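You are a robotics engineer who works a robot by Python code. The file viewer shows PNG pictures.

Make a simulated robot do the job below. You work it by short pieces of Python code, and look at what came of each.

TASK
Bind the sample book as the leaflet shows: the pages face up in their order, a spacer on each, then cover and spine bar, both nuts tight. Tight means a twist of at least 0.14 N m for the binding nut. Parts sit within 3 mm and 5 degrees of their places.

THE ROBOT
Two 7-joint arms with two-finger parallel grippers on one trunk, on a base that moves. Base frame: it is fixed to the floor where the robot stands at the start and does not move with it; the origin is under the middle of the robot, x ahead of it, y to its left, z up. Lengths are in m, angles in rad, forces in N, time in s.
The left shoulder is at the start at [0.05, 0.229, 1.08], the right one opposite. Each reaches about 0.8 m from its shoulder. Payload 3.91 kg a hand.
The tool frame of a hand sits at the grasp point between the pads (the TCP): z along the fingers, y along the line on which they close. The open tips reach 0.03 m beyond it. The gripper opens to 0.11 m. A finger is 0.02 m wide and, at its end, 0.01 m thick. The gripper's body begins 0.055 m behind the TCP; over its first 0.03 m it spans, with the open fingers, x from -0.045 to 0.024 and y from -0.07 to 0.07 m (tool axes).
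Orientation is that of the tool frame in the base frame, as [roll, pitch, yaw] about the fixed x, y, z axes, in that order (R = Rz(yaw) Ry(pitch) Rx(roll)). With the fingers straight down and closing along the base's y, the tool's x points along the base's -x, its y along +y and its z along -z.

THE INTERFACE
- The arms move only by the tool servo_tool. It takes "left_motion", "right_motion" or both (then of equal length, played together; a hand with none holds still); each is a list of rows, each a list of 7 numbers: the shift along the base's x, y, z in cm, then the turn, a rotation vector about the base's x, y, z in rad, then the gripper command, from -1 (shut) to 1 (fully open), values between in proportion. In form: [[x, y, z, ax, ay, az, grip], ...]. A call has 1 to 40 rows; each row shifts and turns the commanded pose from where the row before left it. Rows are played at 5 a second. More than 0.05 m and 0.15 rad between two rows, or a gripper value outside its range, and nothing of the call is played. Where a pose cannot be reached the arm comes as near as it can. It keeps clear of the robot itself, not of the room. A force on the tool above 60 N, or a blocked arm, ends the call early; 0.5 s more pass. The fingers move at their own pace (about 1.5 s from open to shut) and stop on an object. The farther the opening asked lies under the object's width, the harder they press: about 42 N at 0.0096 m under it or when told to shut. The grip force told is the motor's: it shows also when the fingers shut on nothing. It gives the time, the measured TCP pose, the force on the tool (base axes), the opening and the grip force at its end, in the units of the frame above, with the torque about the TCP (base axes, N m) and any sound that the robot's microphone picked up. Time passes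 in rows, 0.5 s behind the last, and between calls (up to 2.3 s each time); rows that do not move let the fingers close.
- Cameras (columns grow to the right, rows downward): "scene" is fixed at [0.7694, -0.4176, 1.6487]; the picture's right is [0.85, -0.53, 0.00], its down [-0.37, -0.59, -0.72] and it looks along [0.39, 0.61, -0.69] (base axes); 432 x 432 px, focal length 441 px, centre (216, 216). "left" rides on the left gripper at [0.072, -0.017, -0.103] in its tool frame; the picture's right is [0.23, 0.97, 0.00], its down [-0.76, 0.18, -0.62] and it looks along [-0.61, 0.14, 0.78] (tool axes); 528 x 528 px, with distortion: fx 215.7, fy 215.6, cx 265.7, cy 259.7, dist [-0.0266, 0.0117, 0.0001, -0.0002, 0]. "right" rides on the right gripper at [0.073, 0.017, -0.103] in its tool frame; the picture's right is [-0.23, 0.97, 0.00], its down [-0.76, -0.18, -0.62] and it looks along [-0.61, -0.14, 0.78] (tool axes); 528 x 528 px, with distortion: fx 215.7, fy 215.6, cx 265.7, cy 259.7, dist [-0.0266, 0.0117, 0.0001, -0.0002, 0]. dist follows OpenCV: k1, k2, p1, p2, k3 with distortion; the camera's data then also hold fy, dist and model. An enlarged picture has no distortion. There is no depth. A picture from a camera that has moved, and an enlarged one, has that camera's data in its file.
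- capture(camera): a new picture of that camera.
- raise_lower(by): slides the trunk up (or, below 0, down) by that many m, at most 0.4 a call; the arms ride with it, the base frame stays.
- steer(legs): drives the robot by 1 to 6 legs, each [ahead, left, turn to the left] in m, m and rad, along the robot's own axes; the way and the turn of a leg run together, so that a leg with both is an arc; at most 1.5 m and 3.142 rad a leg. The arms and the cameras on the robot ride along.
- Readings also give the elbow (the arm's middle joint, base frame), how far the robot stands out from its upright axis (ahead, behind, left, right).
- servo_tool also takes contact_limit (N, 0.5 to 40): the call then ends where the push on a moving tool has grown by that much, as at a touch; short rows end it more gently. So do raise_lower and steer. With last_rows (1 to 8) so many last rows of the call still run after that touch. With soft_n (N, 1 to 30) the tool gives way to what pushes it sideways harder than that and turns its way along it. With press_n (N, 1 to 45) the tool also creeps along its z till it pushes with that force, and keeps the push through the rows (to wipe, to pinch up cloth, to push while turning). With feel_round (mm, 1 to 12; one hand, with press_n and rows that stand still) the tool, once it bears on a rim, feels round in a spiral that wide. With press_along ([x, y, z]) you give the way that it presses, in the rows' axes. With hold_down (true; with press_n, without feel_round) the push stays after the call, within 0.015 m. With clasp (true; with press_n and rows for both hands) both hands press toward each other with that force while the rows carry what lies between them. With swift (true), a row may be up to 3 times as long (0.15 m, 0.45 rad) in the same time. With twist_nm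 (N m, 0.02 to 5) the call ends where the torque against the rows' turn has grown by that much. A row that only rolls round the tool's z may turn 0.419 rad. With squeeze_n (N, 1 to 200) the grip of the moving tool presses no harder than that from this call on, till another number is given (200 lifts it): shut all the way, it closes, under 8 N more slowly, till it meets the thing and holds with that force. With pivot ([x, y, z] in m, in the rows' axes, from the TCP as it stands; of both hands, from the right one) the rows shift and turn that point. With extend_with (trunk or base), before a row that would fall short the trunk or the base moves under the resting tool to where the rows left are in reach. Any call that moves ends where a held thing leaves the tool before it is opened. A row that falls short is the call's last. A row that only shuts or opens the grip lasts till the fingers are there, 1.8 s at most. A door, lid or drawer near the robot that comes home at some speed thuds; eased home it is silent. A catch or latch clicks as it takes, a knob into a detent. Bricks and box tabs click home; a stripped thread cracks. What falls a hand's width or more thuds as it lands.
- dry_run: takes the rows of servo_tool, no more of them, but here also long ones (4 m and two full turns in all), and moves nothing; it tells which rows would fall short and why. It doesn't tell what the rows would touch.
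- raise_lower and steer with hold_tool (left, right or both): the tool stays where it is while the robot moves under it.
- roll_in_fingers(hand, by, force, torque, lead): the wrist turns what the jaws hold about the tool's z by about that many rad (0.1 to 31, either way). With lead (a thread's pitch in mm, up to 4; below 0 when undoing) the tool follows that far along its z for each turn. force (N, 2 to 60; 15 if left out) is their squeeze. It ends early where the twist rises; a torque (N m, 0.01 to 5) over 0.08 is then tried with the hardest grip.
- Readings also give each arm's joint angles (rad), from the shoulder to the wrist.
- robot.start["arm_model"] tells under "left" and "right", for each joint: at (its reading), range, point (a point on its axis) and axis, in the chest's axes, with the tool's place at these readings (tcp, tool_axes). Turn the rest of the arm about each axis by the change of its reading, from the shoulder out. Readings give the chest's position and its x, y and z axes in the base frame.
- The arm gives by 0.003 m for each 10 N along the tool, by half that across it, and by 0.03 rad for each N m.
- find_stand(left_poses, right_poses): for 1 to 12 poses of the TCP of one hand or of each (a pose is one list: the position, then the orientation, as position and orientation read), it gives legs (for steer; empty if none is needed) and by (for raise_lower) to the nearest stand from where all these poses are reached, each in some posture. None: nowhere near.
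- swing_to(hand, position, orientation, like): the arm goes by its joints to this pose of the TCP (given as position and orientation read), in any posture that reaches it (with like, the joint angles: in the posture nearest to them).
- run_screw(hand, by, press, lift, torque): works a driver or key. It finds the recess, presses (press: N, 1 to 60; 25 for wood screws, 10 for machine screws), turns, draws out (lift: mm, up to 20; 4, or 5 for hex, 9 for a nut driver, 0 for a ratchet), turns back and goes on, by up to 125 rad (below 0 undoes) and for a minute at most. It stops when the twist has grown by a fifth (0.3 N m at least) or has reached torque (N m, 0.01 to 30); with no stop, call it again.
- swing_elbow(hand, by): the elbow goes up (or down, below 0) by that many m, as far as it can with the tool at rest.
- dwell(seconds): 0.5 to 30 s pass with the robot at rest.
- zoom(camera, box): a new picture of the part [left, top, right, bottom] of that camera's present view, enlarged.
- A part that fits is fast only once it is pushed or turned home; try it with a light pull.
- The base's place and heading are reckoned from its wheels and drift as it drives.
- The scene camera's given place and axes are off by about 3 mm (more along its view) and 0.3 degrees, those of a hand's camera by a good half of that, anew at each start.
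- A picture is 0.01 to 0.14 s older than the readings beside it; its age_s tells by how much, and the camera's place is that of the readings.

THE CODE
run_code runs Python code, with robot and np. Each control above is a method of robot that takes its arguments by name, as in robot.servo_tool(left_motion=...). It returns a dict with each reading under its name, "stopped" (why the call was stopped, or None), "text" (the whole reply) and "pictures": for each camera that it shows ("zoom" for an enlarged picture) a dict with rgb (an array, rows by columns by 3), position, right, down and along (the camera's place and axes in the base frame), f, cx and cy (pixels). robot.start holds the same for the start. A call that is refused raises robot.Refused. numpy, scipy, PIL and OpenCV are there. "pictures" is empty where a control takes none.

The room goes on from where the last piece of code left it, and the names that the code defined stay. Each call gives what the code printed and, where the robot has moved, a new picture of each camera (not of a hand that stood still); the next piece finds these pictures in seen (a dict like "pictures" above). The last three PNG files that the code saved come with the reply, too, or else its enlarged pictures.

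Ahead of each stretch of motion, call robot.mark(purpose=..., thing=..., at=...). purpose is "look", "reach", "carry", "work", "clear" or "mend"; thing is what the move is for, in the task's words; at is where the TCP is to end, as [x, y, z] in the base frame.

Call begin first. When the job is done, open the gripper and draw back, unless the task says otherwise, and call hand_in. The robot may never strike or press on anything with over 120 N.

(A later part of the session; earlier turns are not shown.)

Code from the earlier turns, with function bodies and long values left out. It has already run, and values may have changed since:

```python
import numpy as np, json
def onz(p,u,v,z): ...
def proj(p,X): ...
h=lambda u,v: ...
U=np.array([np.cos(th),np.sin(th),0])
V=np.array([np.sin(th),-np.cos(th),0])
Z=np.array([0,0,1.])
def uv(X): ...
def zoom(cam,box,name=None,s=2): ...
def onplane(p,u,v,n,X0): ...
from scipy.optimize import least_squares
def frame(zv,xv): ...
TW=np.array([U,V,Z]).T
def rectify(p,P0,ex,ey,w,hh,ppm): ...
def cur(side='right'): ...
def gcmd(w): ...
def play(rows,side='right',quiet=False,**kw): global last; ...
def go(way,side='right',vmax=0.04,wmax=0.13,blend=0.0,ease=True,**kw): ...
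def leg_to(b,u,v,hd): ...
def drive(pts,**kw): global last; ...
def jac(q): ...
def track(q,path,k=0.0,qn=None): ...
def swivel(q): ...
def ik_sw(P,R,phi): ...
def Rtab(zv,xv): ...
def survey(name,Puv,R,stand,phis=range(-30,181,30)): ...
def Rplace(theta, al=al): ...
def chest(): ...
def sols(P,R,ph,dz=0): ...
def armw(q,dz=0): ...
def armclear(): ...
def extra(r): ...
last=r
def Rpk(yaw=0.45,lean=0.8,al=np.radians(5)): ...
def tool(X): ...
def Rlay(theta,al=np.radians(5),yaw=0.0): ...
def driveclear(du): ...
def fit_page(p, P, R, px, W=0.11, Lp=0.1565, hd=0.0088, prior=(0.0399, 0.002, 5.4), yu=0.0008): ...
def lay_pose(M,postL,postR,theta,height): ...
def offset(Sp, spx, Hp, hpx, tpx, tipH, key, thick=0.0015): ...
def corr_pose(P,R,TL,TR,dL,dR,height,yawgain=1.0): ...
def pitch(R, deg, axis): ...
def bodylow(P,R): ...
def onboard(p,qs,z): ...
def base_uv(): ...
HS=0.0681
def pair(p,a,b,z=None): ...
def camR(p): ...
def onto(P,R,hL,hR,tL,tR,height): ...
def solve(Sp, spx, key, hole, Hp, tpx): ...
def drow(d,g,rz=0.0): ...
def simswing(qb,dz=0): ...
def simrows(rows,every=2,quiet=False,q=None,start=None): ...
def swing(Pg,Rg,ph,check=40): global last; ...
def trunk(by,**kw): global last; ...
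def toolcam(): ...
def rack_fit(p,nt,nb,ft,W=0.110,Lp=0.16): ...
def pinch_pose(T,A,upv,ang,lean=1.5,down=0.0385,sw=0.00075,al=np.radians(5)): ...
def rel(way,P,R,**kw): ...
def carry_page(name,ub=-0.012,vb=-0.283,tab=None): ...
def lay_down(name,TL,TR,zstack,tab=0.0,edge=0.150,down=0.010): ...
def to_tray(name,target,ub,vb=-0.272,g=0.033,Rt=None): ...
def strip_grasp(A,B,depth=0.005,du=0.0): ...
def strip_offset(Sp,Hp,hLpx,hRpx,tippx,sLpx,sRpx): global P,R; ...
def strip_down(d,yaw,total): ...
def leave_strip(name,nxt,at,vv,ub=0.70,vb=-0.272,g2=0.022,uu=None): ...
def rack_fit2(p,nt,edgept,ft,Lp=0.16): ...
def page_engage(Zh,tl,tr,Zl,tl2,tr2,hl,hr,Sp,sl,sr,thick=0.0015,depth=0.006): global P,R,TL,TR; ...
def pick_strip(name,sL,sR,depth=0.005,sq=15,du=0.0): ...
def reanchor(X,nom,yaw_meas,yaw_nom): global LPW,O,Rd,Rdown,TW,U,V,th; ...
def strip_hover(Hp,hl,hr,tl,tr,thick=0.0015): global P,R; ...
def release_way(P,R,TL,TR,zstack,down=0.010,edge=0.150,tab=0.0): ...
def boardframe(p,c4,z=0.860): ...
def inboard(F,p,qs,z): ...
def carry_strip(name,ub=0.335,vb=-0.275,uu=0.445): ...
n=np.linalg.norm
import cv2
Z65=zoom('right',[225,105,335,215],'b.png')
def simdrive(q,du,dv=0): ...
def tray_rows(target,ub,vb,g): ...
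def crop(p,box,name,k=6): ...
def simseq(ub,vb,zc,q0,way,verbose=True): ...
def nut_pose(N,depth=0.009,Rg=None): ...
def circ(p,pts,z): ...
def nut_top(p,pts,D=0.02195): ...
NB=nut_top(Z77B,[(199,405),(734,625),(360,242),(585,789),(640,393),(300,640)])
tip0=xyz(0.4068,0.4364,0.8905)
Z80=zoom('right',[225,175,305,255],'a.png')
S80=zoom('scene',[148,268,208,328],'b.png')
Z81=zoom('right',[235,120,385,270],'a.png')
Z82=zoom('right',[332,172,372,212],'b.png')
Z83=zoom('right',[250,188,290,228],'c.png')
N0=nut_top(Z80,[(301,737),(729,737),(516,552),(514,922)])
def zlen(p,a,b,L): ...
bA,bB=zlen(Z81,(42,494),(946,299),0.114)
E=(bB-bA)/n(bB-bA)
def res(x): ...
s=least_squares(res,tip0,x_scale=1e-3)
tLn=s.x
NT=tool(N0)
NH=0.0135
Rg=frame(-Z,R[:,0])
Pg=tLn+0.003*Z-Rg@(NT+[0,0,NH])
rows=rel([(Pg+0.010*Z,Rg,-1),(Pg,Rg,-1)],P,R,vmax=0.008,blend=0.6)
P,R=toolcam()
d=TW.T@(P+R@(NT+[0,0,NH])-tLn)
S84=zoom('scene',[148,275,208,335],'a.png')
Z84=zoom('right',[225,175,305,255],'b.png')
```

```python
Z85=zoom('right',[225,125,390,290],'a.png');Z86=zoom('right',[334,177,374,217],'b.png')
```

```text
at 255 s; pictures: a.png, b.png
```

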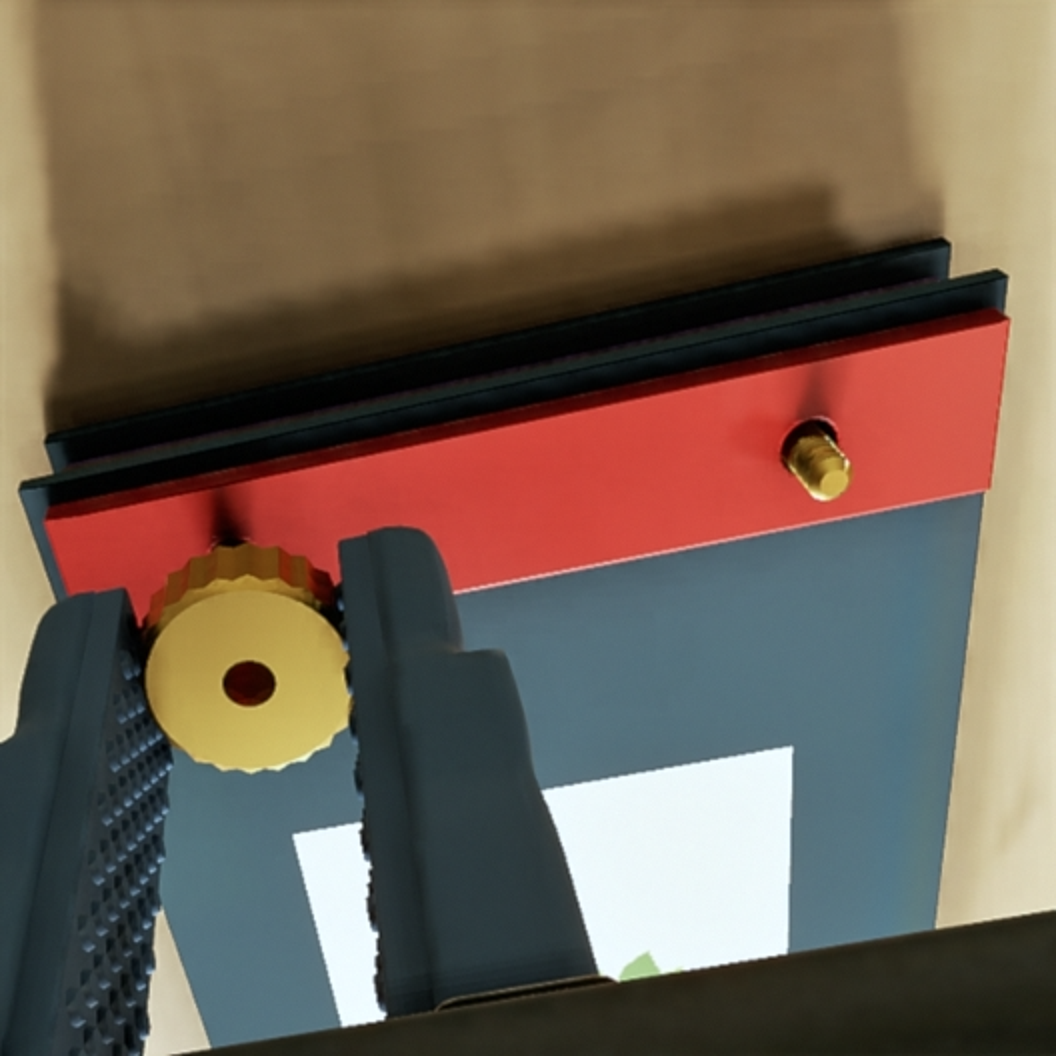

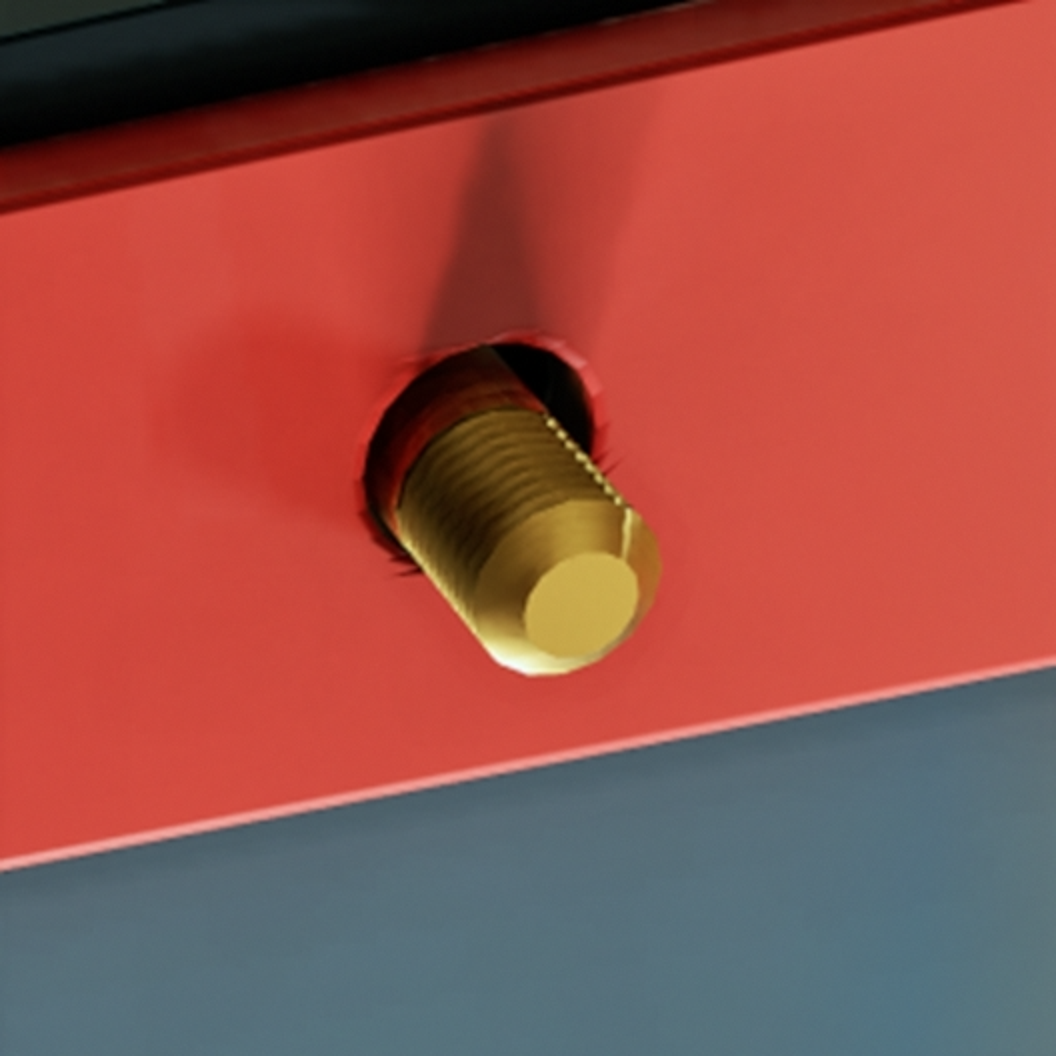

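```python
P,R=toolcam();N1=P+R@NT
cL0,cR0=zlen(Z81,(48,569),(1001,369),0.110);cL1,cR1=zlen(Z85,(45,521),(1010,319),0.110)
sh=(cL1+cR1-cL0-cR0)/2;print('hand-cam only',(TW.T@(N1-(tLn+sh))*1000).round(2))
def res(x):
    tL=x[:3];tR=tL+HS*E
    a=(proj(Z86,tR)-h(581,605))/13.2*0.8
    b=(proj(Z84,tL+cL0-tLn)-h(89,406))/6.6*0.8
    c=(proj(S84,onz(S80,*h(359,494),0.8905)+N1-tL)-h(361,330))/7.2*2.3*0.6
    return np.r_[a,b,c]
s=least_squares(res,tLn,x_scale=1e-3);t1=s.x;print(uv(t1),s.fun.round(2),'nut top - tip',(TW.T@(N1-t1)*1000).round(2))
```

```text
z 0.8782 yaw -1.15 [0.4148 0.4155 0.8782] [0.4126 0.5255 0.8782]
z 0.8803 yaw -1.1 [0.4146 0.4143 0.8803] [0.4125 0.5243 0.8803]
hand-cam only [-1.23  2.03 17.02]
[0.4041 0.4348 0.8902] [ 0.04  0.09  0.07 -0.14  0.19  0.02] nut top - tip [-1.23  2.06 17.32]
at 255 s; pictures: none, as the robot has not moved
```

```python
rows=[drow([0.0012,-0.0020,-0.0005],-1),drow([0,0,-0.001],-1),drow([0,0,-0.001],-1)]+[drow([0,0,-0.0012],-1)]*10
r=play(rows,contact_limit=3);print(r['stopped'])
S87=zoom('scene',[148,275,208,335],'a.png');Z87=zoom('right',[225,125,390,290],'b.png')
```

```text
right_position=[1.0048, 0.0917, 0.9205]; right_orientation=[-3.14, -0.002, 0.856]; right_elbow=[0.8844, 0.2751, 1.3214]; right_joint angles=[0.23, 2.185, -1.939, 1.426, 0.11, 0.747, -1.861]; right_wrist_force=[0.2, -0.1, 0.2]; right_moment=[-0.02, 0.04, 0.03]; right_gripper_width=0.0221; right_grip_force=24.8; robot x, y, heading=[0.5057, 0.5937, 0.857]; chest position=[0.508, 0.5918, 1.1599]; stands out=[0.576, 0.295, 0.456, 0.759]; stopped=stopped in row 12 (right hand): the force on the tool changed by as much as was asked; the commanded pose now lies on the row's line, as far along as the tool got
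   TCP uv [0.405  0.4371 0.9205] elbow uv [0.4653 0.2262 1.3214] base uv [ 0.4595 -0.2686] -0.15
   >> ["right joints allow a turn about the tool's z of: [5.411, -1.745]", 'stops so far: 1', "stopped in row 12 (right hand): the force on the tool changed by as much as was asked; the commanded pose now lies on the row's line, as far along as the tool got"]
stopped in row 12 (right hand): the force on the tool changed by as much as was asked; the commanded pose now lies on the row's line, as far along as the tool got
at 257 s; pictures: scene, right, a.png, b.png
```

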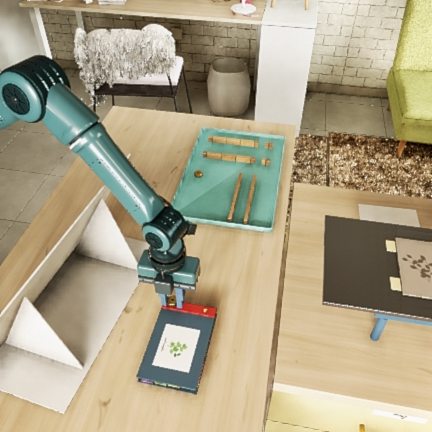

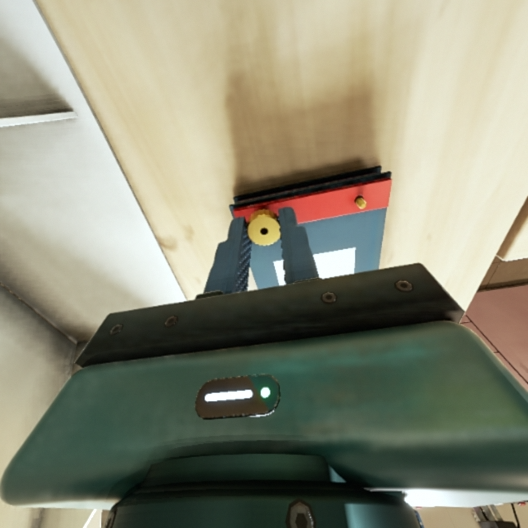

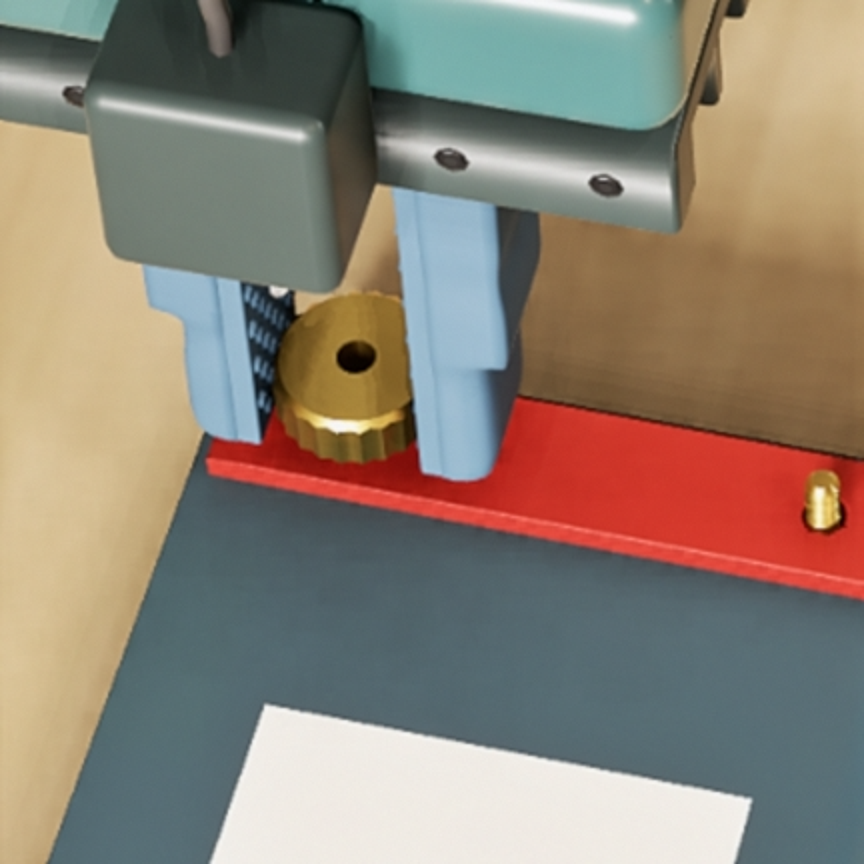

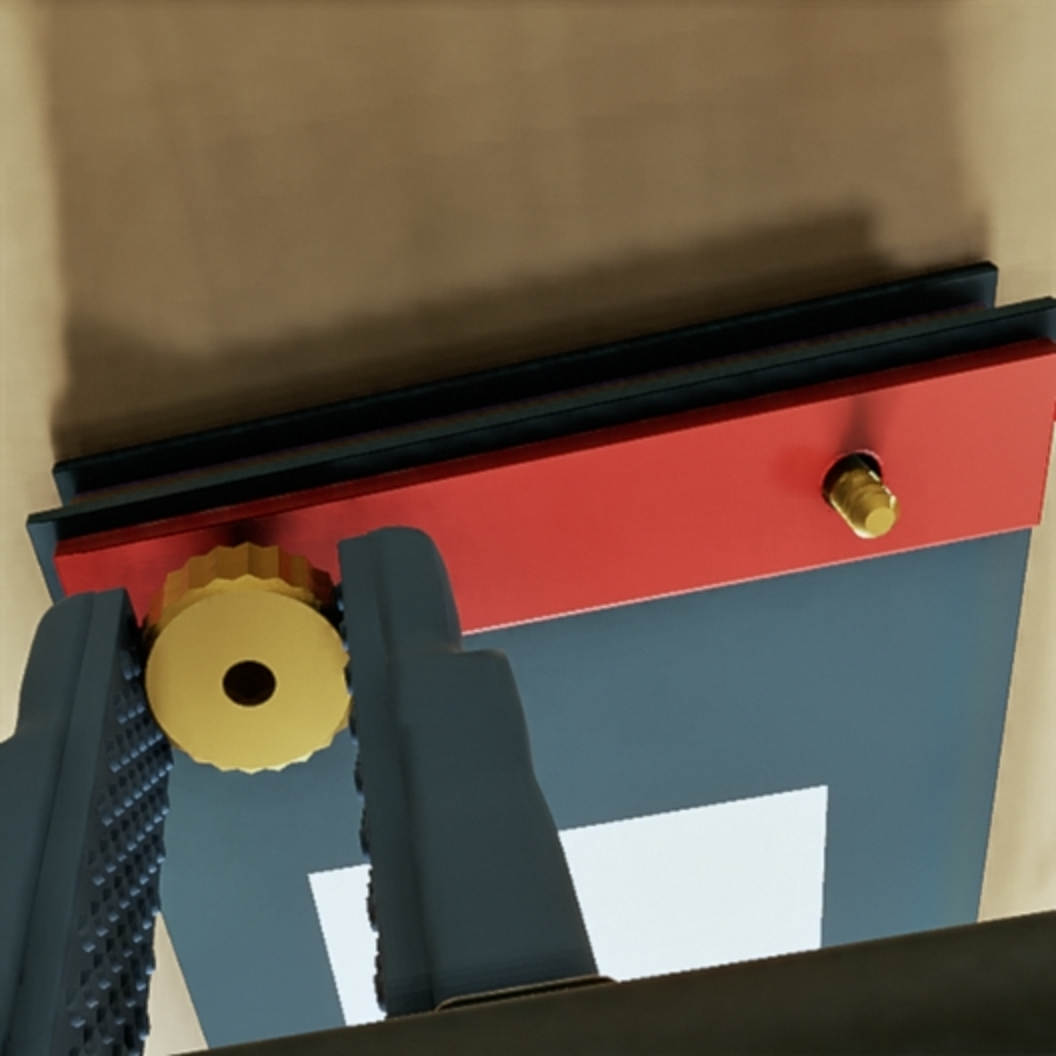

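```python
P0,R0=cur()
robot.mark(purpose='work',thing='nut',at=(P0-0.005*Z).tolist())
rows=[[0,0,0,0,0,-0.15,-1],[0,0,0,0,0,-0.3,-1]]+[[0,0,0,0,0,-0.4,-1]]*10+[[0,0,0,0,0,-0.26,-1]]
print(robot.dry_run(right_motion=rows)['text'])
r=play(rows,press_n=4,twist_nm=0.1);print(r['stopped'],(cur()[0]-P0)*1000)
S88=zoom('scene',[148,275,208,335],'a.png');Z88=zoom('right',[190,130,360,300],'b.png')
```

```text
every row is in reach
right_position=[1.0038, 0.0906, 0.9194]; right_orientation=[-3.141, 0.005, 2.424]; right_elbow=[0.9822, 0.3511, 1.2565]; right_joint angles=[-0.689, 2.047, -1.724, 1.428, 1.042, 1.018, 2.313]; right_wrist_force=[1.2, -1.0, 2.1]; right_moment=[-0.04, 0.0, 0.02]; right_gripper_width=0.0221; right_grip_force=25.1; robot x, y, heading=[0.5056, 0.5937, 0.857]; chest position=[0.5079, 0.5919, 1.16]; stands out=[0.576, 0.295, 0.456, 0.752]; stopped=None
   TCP uv [0.4035 0.4371 0.9194] elbow uv [0.5868 0.2507 1.2565] base uv [ 0.4594 -0.2687] -0.15
   >> ["right joints allow a turn about the tool's z of: [0.698, -6.283]", 'stops so far: 1']
None [-1.  -1.1 -1.1]
at 261 s; pictures: scene, right, a.png, b.png
```

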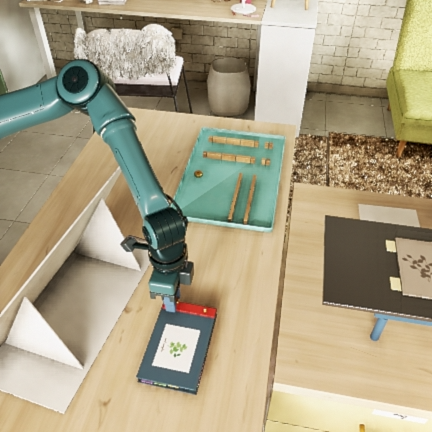

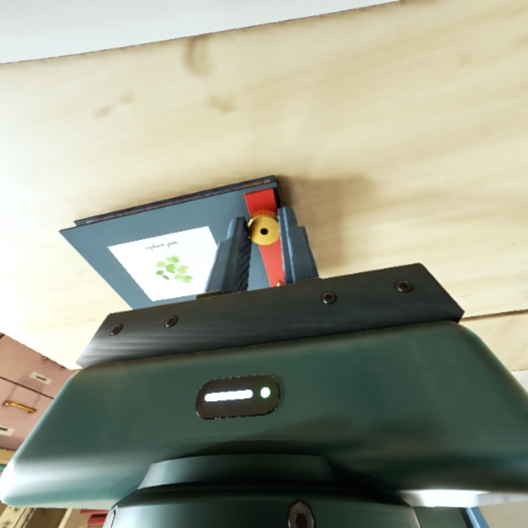

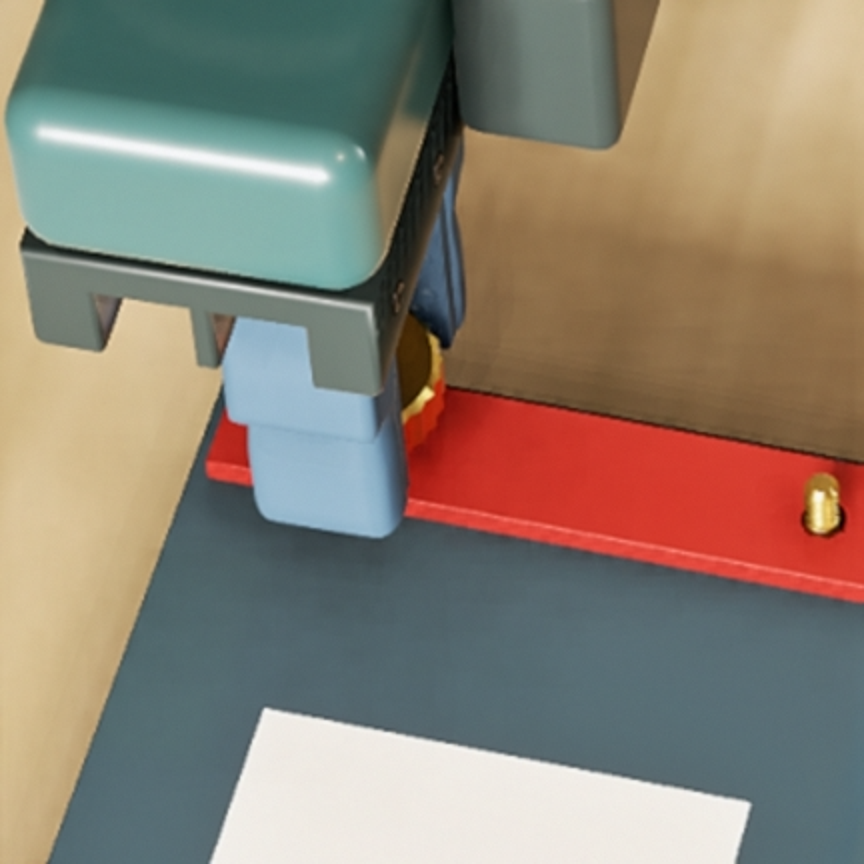

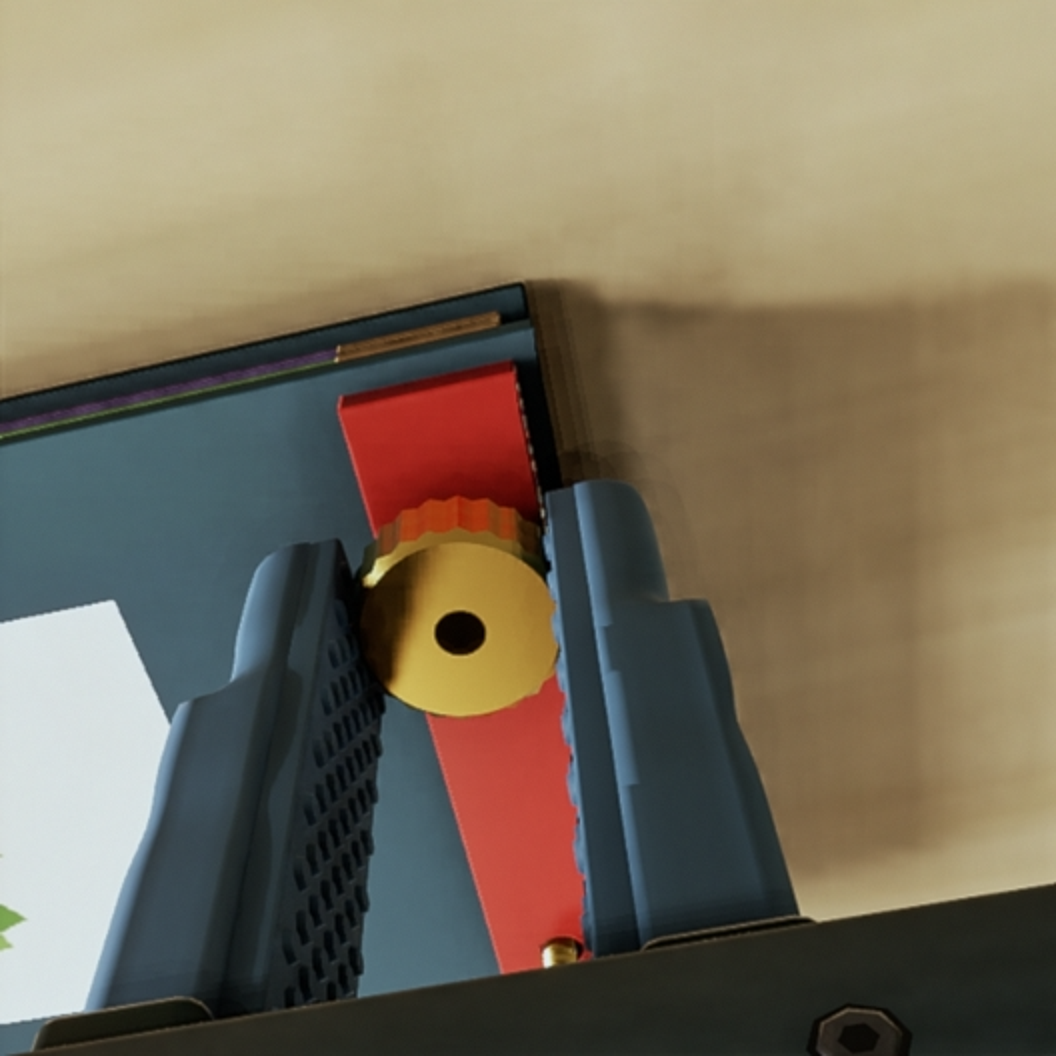

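```python
print(armclear())
rows=[[0,0,0,0,0,0.4,-1]]*15
print(simrows(rows,every=1))
print([l for l in last['text'].split('\n') if 'right' in l])
```

```text
{'clear': 31, 'swivel': np.float64(-47.5), 'D': np.float64(0.487)}
0 tip [0.404 0.437 0.889] low 0.974 D 0.487 [-0.63  2.05 -1.75  1.43  1.    0.99  1.93] 33
1 tip [0.404 0.437 0.889] low 0.974 D 0.487 [-0.56  2.06 -1.77  1.43  0.95  0.97  1.55] 36
2 tip [0.404 0.437 0.889] low 0.974 D 0.488 [-0.49  2.06 -1.79  1.42  0.9   0.94  1.18] 38
3 tip [0.404 0.437 0.889] low 0.974 D 0.488 [-0.42  2.07 -1.81  1.42  0.84  0.92  0.81] 41
4 tip [0.404 0.437 0.889] low 0.974 D 0.489 [-0.34  2.08 -1.84  1.42  0.77  0.89  0.45] 43
5 tip [0.404 0.437 0.889] low 0.974 D 0.489 [-0.25  2.09 -1.86  1.42  0.69  0.86  0.09] 45
6 tip [0.404 0.437 0.889] low 0.974 D 0.489 [-0.17  2.1  -1.88  1.42  0.6   0.84 -0.26] 47
7 tip [0.404 0.437 0.889] low 0.974 D 0.489 [-0.08  2.12 -1.9   1.42  0.5   0.81 -0.59] 49
8 tip [0.404 0.437 0.889] low 0.974 D 0.489 [ 0.01  2.13 -1.91  1.42  0.39  0.78 -0.93] 49
9 tip [0.403 0.437 0.889] low 0.974 D 0.489 [ 0.1   2.15 -1.92  1.42  0.27  0.76 -1.25] 50
10 tip [0.403 0.437 0.889] low 0.974 D 0.488 [ 0.2   2.17 -1.93  1.42  0.14  0.75 -1.56] 51
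11 tip [0.403 0.437 0.889] low 0.974 D 0.488 [ 0.29  2.2  -1.94  1.42  0.01  0.74 -1.88] 50
12 tip [0.403 0.437 0.889] low 0.974 D 0.487 [ 0.39  2.22 -1.95  1.43 -0.13  0.74 -2.18] 50
13 tip [0.403 0.437 0.889] low 0.974 D 0.487 [ 0.48  2.24 -1.95  1.43 -0.26  0.75 -2.49] 49
14 tip [0.403 0.437 0.889] low 0.974 D 0.487 [ 0.57  2.27 -1.94  1.43 -0.4   0.77 -2.81] 47
{'rows': 15, 'minclear': 33, 'swivel': 16, 'maxD': np.float64(0.489), 'q': array([ 0.57,  2.27, -1.94,  1.43, -0.4 ,  0.77, -2.81])}
['right_position: [1.0038, 0.0906, 0.9194]', 'right_orientation: [-3.141, 0.005, 2.424]', 'right_wrist_force: [1.2, -1.0, 2.1]', 'right_moment: [-0.04, 0.0, 0.02]', 'right_gripper_width: 0.0221', 'right_grip_force: 25.1', 'right_joint angles: [-0.689, 2.047, -1.724, 1.428, 1.042, 1.018, 2.313]', 'right_elbow: [0.9822, 0.3511, 1.2565]', "right joints allow a turn about the tool's z of: [0.698, -6.283]"]
at 261 s; pictures: none, as the robot has not moved
```

```python
def turn_rows(a,g,dz=0.0,step=0.41):
    k=int(np.ceil(abs(a)/step+1.0));w=np.ones(k);w[0]=w[-1]=0.5;w/=w.sum()
    return [[0,0,float(dz*100*x),0,0,float(a*x),float(g)] for x in w]
go_=gcmd(0.031);gs=gcmd(0.0175)
rows=[[0,0,0,0,0,0,go_]]+turn_rows(5.2,go_)
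print(simrows(rows,quiet=True))
r=play(rows,squeeze_n=200);print(armclear())
S89=zoom('scene',[148,275,208,335],'a.png');Z89=zoom('right',[225,195,305,275],'b.png')
```

```text
{'rows': 15, 'minclear': 31, 'swivel': 5, 'maxD': np.float64(0.489), 'q': array([ 0.39,  2.22, -1.95,  1.43, -0.13,  0.74, -2.18])}
right_position=[1.0052, 0.0926, 0.9203]; right_orientation=[3.134, 0.006, 1.349]; right_elbow=[0.8539, 0.2548, 1.3152]; right_joint angles=[0.428, 2.229, -1.946, 1.428, -0.18, 0.742, -2.157]; right_wrist_force=[-0.4, 0.3, -0.5]; right_moment=[-0.02, -0.01, 0.04]; right_gripper_width=0.0312; right_grip_force=0.1; robot x, y, heading=[0.5056, 0.5937, 0.857]; chest position=[0.508, 0.5919, 1.1597]; stands out=[0.577, 0.295, 0.456, 0.764]; stopped=None
   TCP uv [0.4059 0.4369 0.9203] elbow uv [0.43   0.2164 1.3152] base uv [ 0.4594 -0.2687] -0.15
   >> ["right joints allow a turn about the tool's z of: [5.934, -1.396]", 'stops so far: 1']
{'clear': 49, 'swivel': np.float64(7.1), 'D': np.float64(0.487)}
at 264 s; pictures: scene, right, a.png, b.png
```

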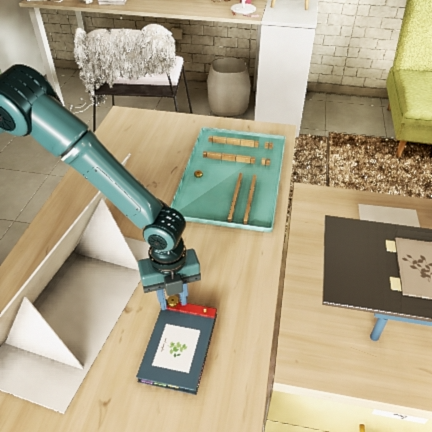

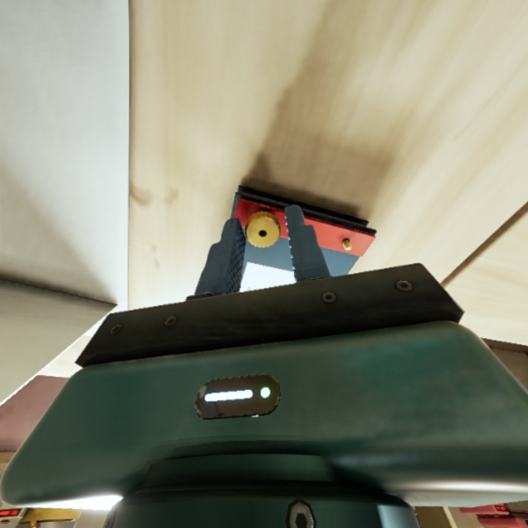

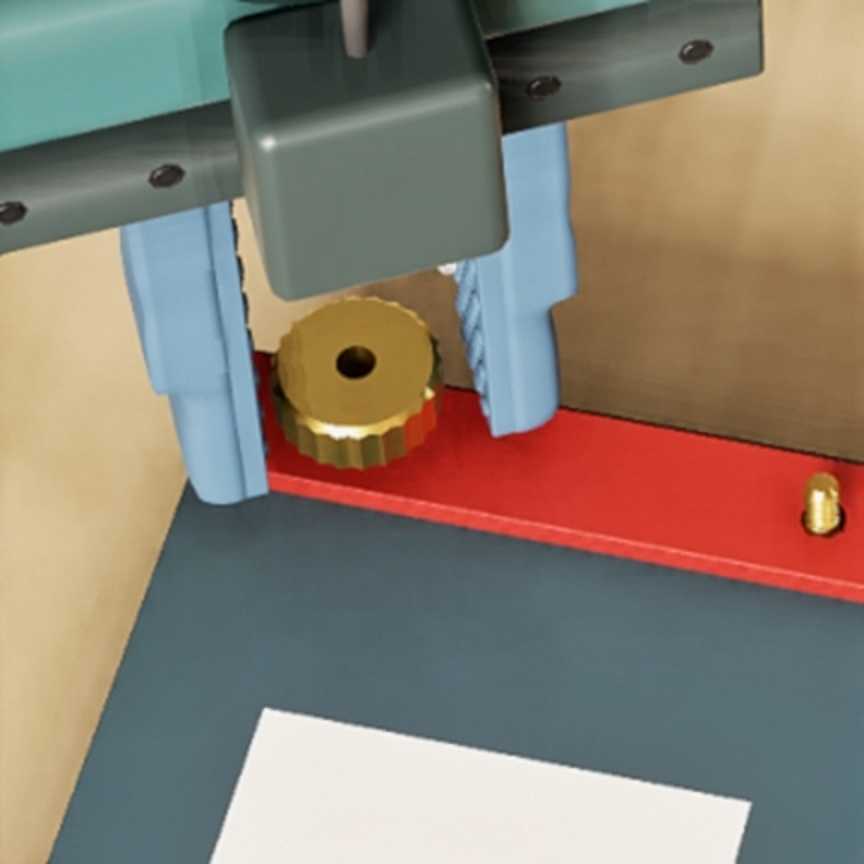

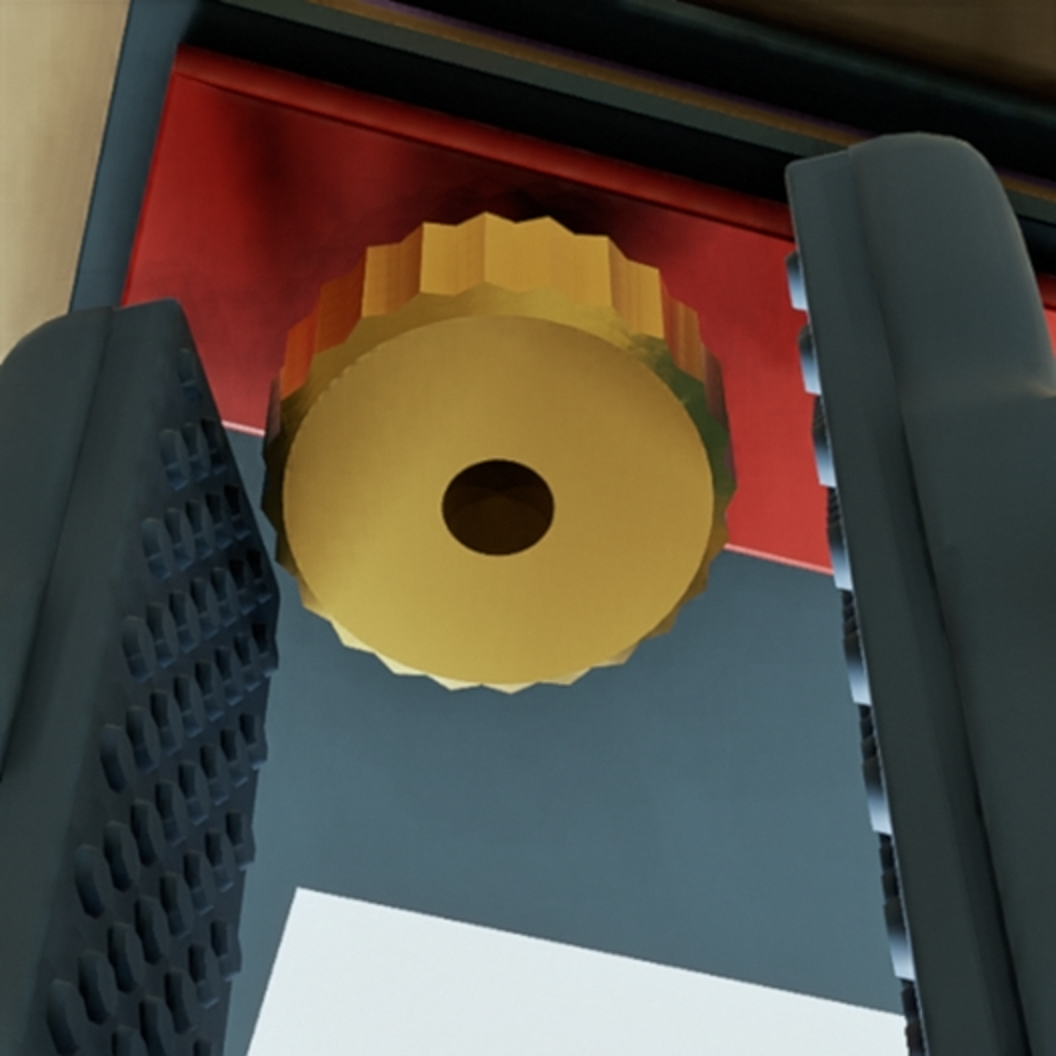

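```python
P,R=toolcam();N2=nut_top(Z89,[(284,500),(714,500),(498,315),(497,684)]);print(tool(N2))
Z90=zoom('right',[225,150,385,310],'a.png')
crop(Z65,(100,400,220,520),'b.png',k=8)
# nut height from the old side view of nut B
NBs=onplane(Z65,*h(132,463),U,NB+0.006*U)
for q in [(132,463),(158,457),(173,450)]: print(uv(onplane(Z65,*h(*q),U,NB+0.006*U)))
```

```text
nut top [0.4026 0.4368 0.8989] [-0. -0.  0.  0.]
[-0.0019 -0.0016  0.0213]
[0.8584 0.3845 0.8789]
[0.8584 0.3838 0.8704]
[0.8584 0.3843 0.8651]
at 264 s; pictures: a.png, b.png
```

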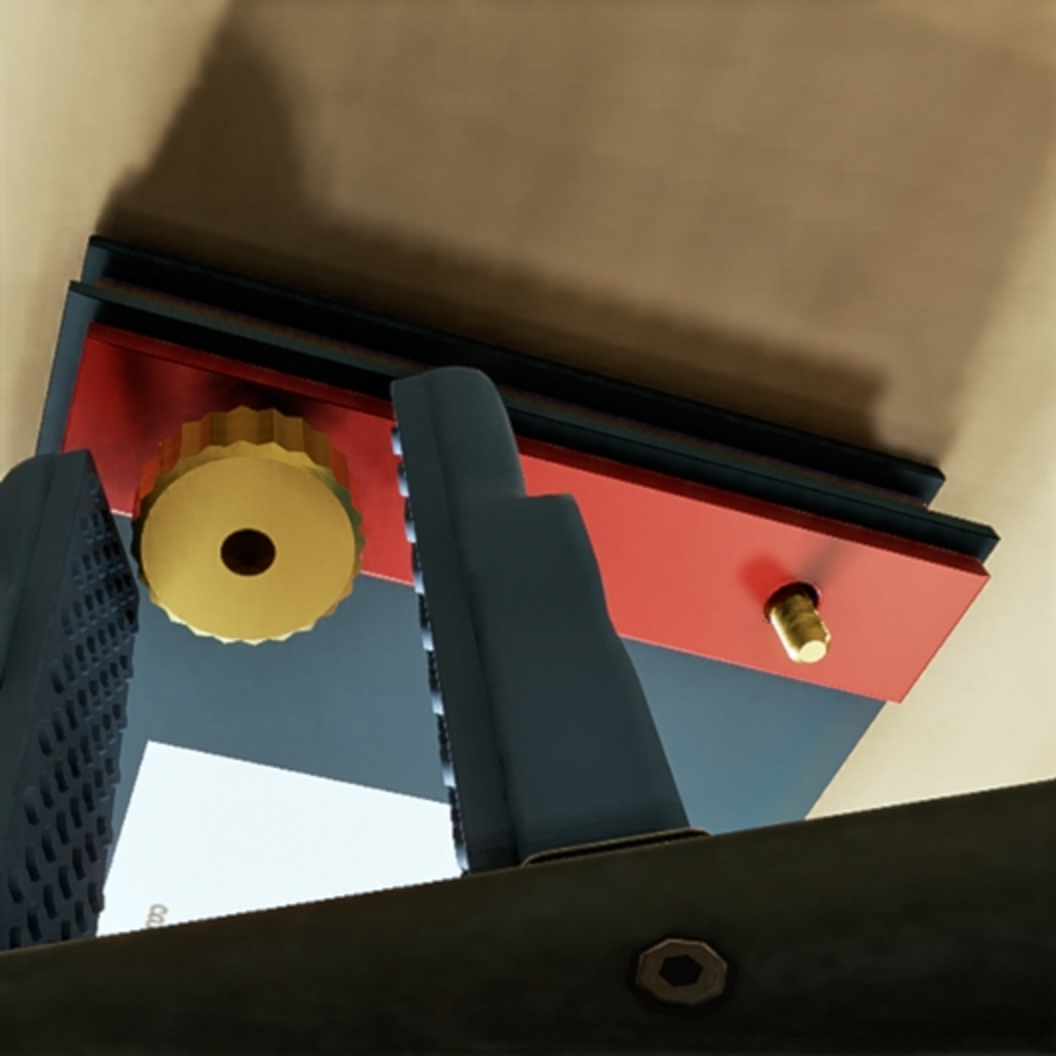

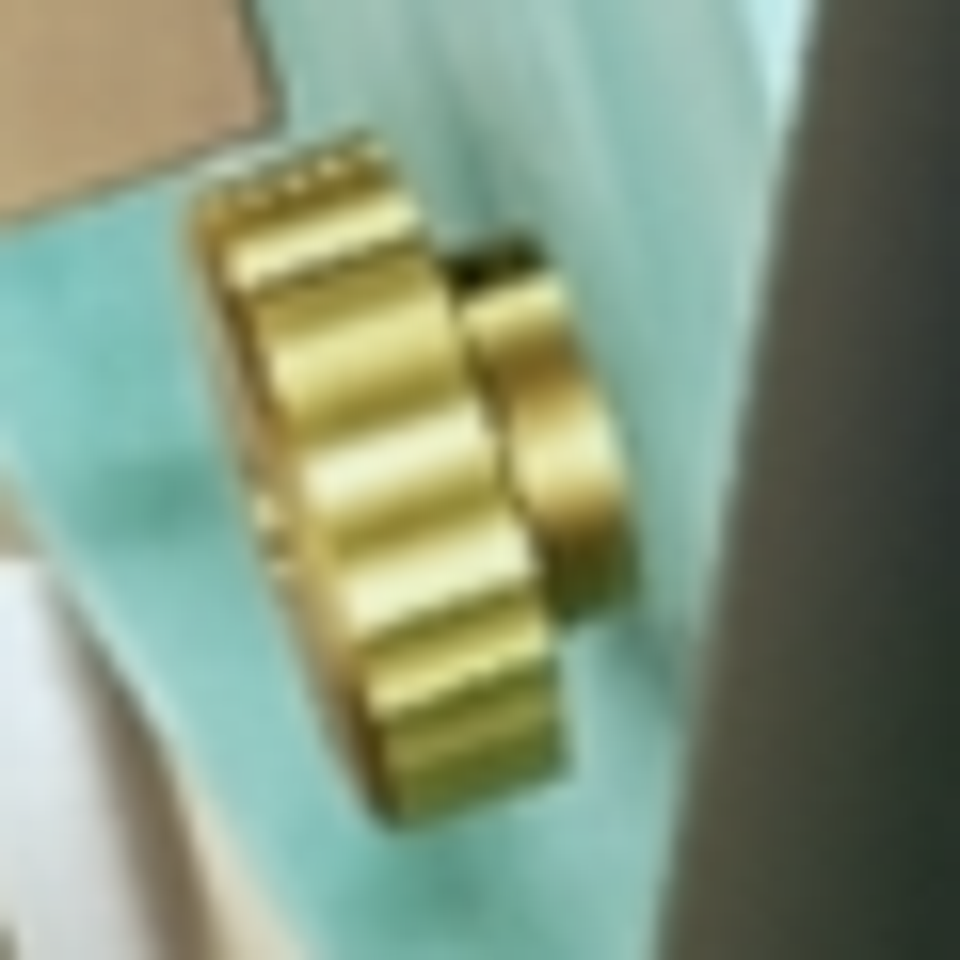

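```python
a,b=zlen(Z90,(87,340),(991,576),0.110);print('nut top over bar',N2[2]-a[2])
def darkspot(p,c,rad=30):
    im=p['rgb'].astype(float).sum(2);y,x=np.mgrid[:im.shape[0],:im.shape[1]];cx,cy=h(*c)
    m=((x-cx)**2+(y-cy)**2<(rad/2)**2);bg=np.median(im[m&((x-cx)**2+(y-cy)**2>(rad/2.4)**2)])
    w=np.clip((bg*0.85-im)/(bg*0.25),0,1)*m;return np.array([(w*x).sum(),(w*y).sum()])/w.sum()*2+0.5
for S_,c in ((S84,(361,330)),(S87,(355,356)),(S89,(355,361))): print(darkspot(S_,c))
T0=onz(S80,*h(359,494),0.8905);print([(proj(S89,T0+Z*z)*2).round(1) for z in (0,0.005,0.01)])
```

```text
z 0.8808 yaw -1.01 [0.413  0.4163 0.8808] [0.4111 0.5263 0.8808]
nut top over bar 0.018063886148259378
[361.80431739 330.99811141]
[356.30249822 356.7001405 ]
[355.28134717 362.48284109]
[array([358.4, 392.6]), array([356.1, 372. ]), array([353.7, 351.4])]
at 264 s; pictures: none, as the robot has not moved
```

```python
def match(pa,pb,c,r=22,srch=16):
    A_=cv2.resize(pa['rgb'],None,fx=4,fy=4,interpolation=cv2.INTER_CUBIC);B_=cv2.resize(pb['rgb'],None,fx=4,fy=4,interpolation=cv2.INTER_CUBIC)
    x,y=int(c[0]*2),int(c[1]*2);r*=2;s_=srch*2
    T_=A_[y-r:y+r,x-r:x+r];x0,y0=max(0,x-r-s_),max(0,y-r-s_);I_=B_[y0:y+r+s_,x0:x+r+s_]
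    m=cv2.matchTemplate(I_,T_,cv2.TM_CCOEFF_NORMED);_,v,_,l=cv2.minMaxLoc(m)
    return np.array([l[0]+x0-(x-r),l[1]+y0-(y-r)])/2,round(v,2)
def stroke(a,up=0.0,pitch_=0.0008,tw=0.12,back=None):
    back=a if back is None else back
    rows=[[0,0,0,0,0,0,gs]]+turn_rows(-a,gs,dz=-pitch_*a/2/np.pi)+[[0,0,0,0,0,0,go_]]+turn_rows(back,go_,dz=up)
    s=simrows(rows,quiet=True);assert s['minclear']>28,s
    r=play(rows,quiet=True,twist_nm=tw)
    print(r['time'],r['stopped'],'TCP',uv(cur()[0]),'F',r['right_wrist_force'],'M',r['right_moment'],'q7',r['right_joint angles'][6],'minclear',s['minclear'],armclear());return r
def track_nut(S0,S1,hole,refs):
    print('hole',(darkspot(S1,hole)-darkspot(S0,hole)).round(1),[match(S0,S1,c) for c in refs])
r=stroke(4.8,up=0.0022)
S91=zoom('scene',[148,275,208,335],'a.png');Z91=zoom('right',[225,195,305,275],'b.png')
track_nut(S89,S91,(355,363),[(264,708),(821,505),(749,801)])
```

```text
>> ["right joints allow a turn about the tool's z of: [5.934, -1.396]", 'stops so far: 1']
270.9 None TCP [0.4045 0.4374 0.9204] F [1.2, 0.6, -0.2] M [0.01, 0.0, 0.02] q7 -2.173 minclear 33 {'clear': 50, 'swivel': np.float64(6.4), 'D': np.float64(0.486)}
hole [2.7 3. ] [(array([2. , 0.5]), 1.0), (array([2.5, 2. ]), 0.98), (array([1.5, 2. ]), 1.0)]
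at 271 s; pictures: scene, a.png, b.png
```

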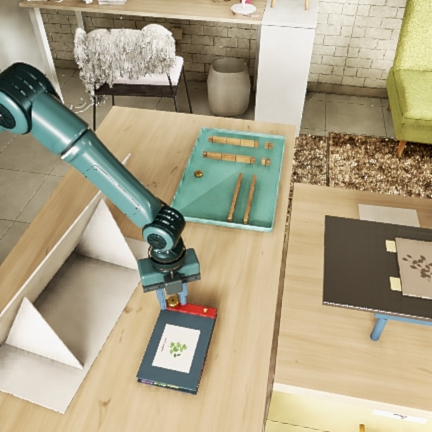

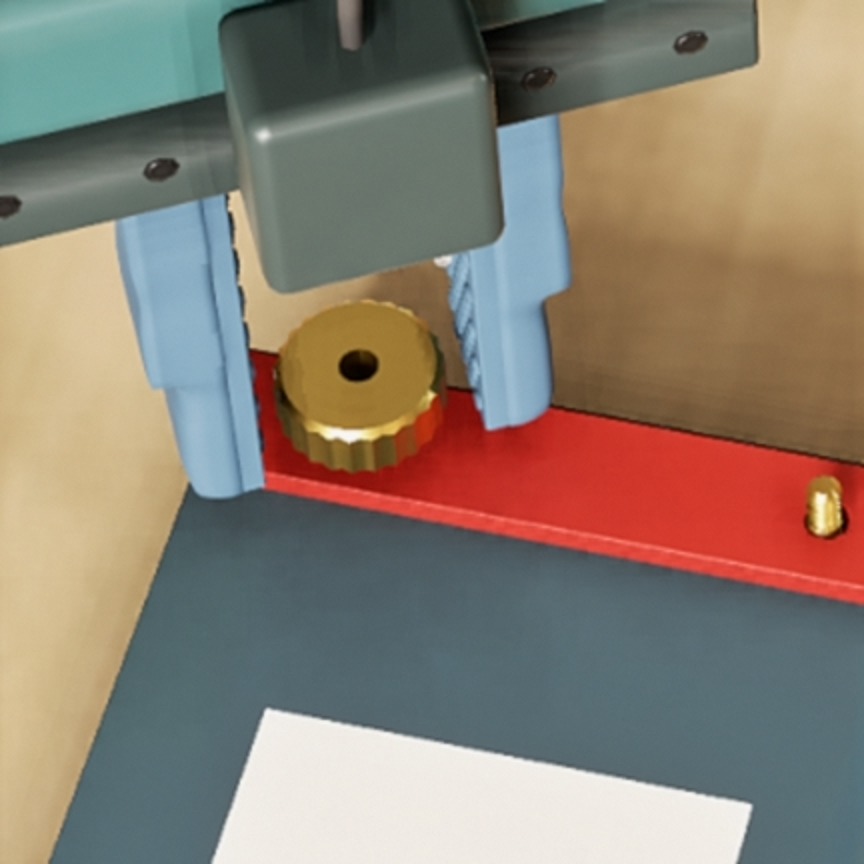

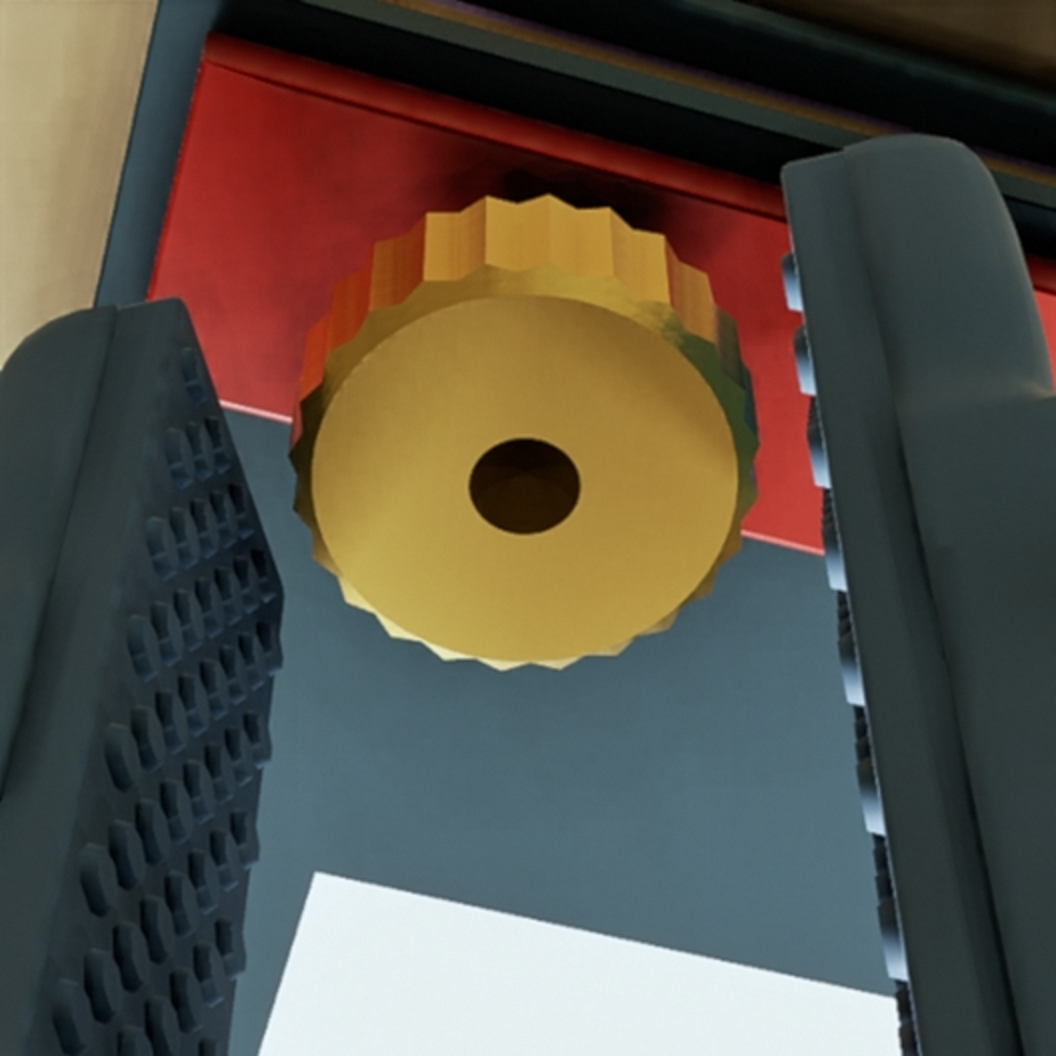

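```python
P,R=toolcam();print(tool(nut_top(Z91,[(312,478),(738,478),(525,295),(524,660)])))
Sp=S91;hole=darkspot(S91,(358,365));refs=np.array([(266,709),(823,507),(751,803)],float)
for i in range(6):
    r=stroke(4.8,up=0.0004 if i<3 else 0.0)
    Sn=zoom('scene',[148,275,208,335],'a.png')
    hn=darkspot(Sn,hole);ms=[match(Sp,Sn,c) for c in refs];print('   hole',(hn-hole).round(1),ms)
    hole=hn;refs=refs+np.array([m[0] for m in ms]);Sp=Sn
    if r['stopped'] or max(n(m[0]) for m in ms)>10: break
Z92=zoom('right',[225,150,385,310],'b.png');Z92n=zoom('right',[225,195,305,275],'c.png')
```

```text
nut top [0.4027 0.4365 0.8977] [ 4.e-05  4.e-05 -4.e-05 -4.e-05]
[-0.0023 -0.0004  0.0237]
   >> ["right joints allow a turn about the tool's z of: [5.934, -1.396]", 'stops so far: 1']
277.2 None TCP [0.4042 0.4382 0.9197] F [0.1, 1.3, 0.1] M [-0.01, 0.0, -0.01] q7 -2.169 minclear 33 {'clear': 49, 'swivel': np.float64(6.4), 'D': np.float64(0.487)}
   hole [-0.6 -0.1] [(array([-1.5, -3. ]), 1.0), (array([-1.5, -2.5]), 0.98), (array([-1.5, -2. ]), 1.0)]
   >> ["right joints allow a turn about the tool's z of: [5.934, -1.396]", 'stops so far: 1']
283.6 None TCP [0.4052 0.4347 0.9187] F [0.1, -0.2, -0.3] M [0.03, 0.0, -0.02] q7 -2.183 minclear 33 {'clear': 49, 'swivel': np.float64(5.5), 'D': np.float64(0.486)}
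   hole [0.9 5. ] [(array([0. , 2.5]), 1.0), (array([0.5, 4. ]), 0.99), (array([-0.5,  3.5]), 1.0)]
   >> ["right joints allow a turn about the tool's z of: [5.934, -1.396]", 'stops so far: 1']
289.9 None TCP [0.4044 0.4358 0.9177] F [-0.2, 0.4, 0.2] M [-0.01, 0.0, 0.04] q7 -2.201 minclear 31 {'clear': 48, 'swivel': np.float64(4.4), 'D': np.float64(0.487)}
   hole [ 1.7 -0.7] [(array([-0.5, -4. ]), 1.0), (array([ 0.5, -1. ]), 0.99), (array([-1. , -1.5]), 1.0)]
   >> ["right joints allow a turn about the tool's z of: [3.665, -3.665]", 'stops so far: 1', 'stopped in row 8 (right hand): the torque grew by the amount asked; the commanded pose is now the measured one']
292.4 stopped in row 8 (right hand): the torque grew by the amount asked; the commanded pose is now the measured one TCP [0.4047 0.4358 0.9172] F [-0.2, 1.1, -0.1] M [0.01, 0.0, -0.04] q7 -0.367 minclear 30 {'clear': 46, 'swivel': np.float64(-24.8), 'D': np.float64(0.489)}
   hole [16.8 -1.8] [(array([ 14.5, -11. ]), 0.66), (array([-9.,  9.]), 0.11), (array([-16.,   3.]), 0.25)]
at 292 s; pictures: scene, right, a.png, b.png, c.png
```

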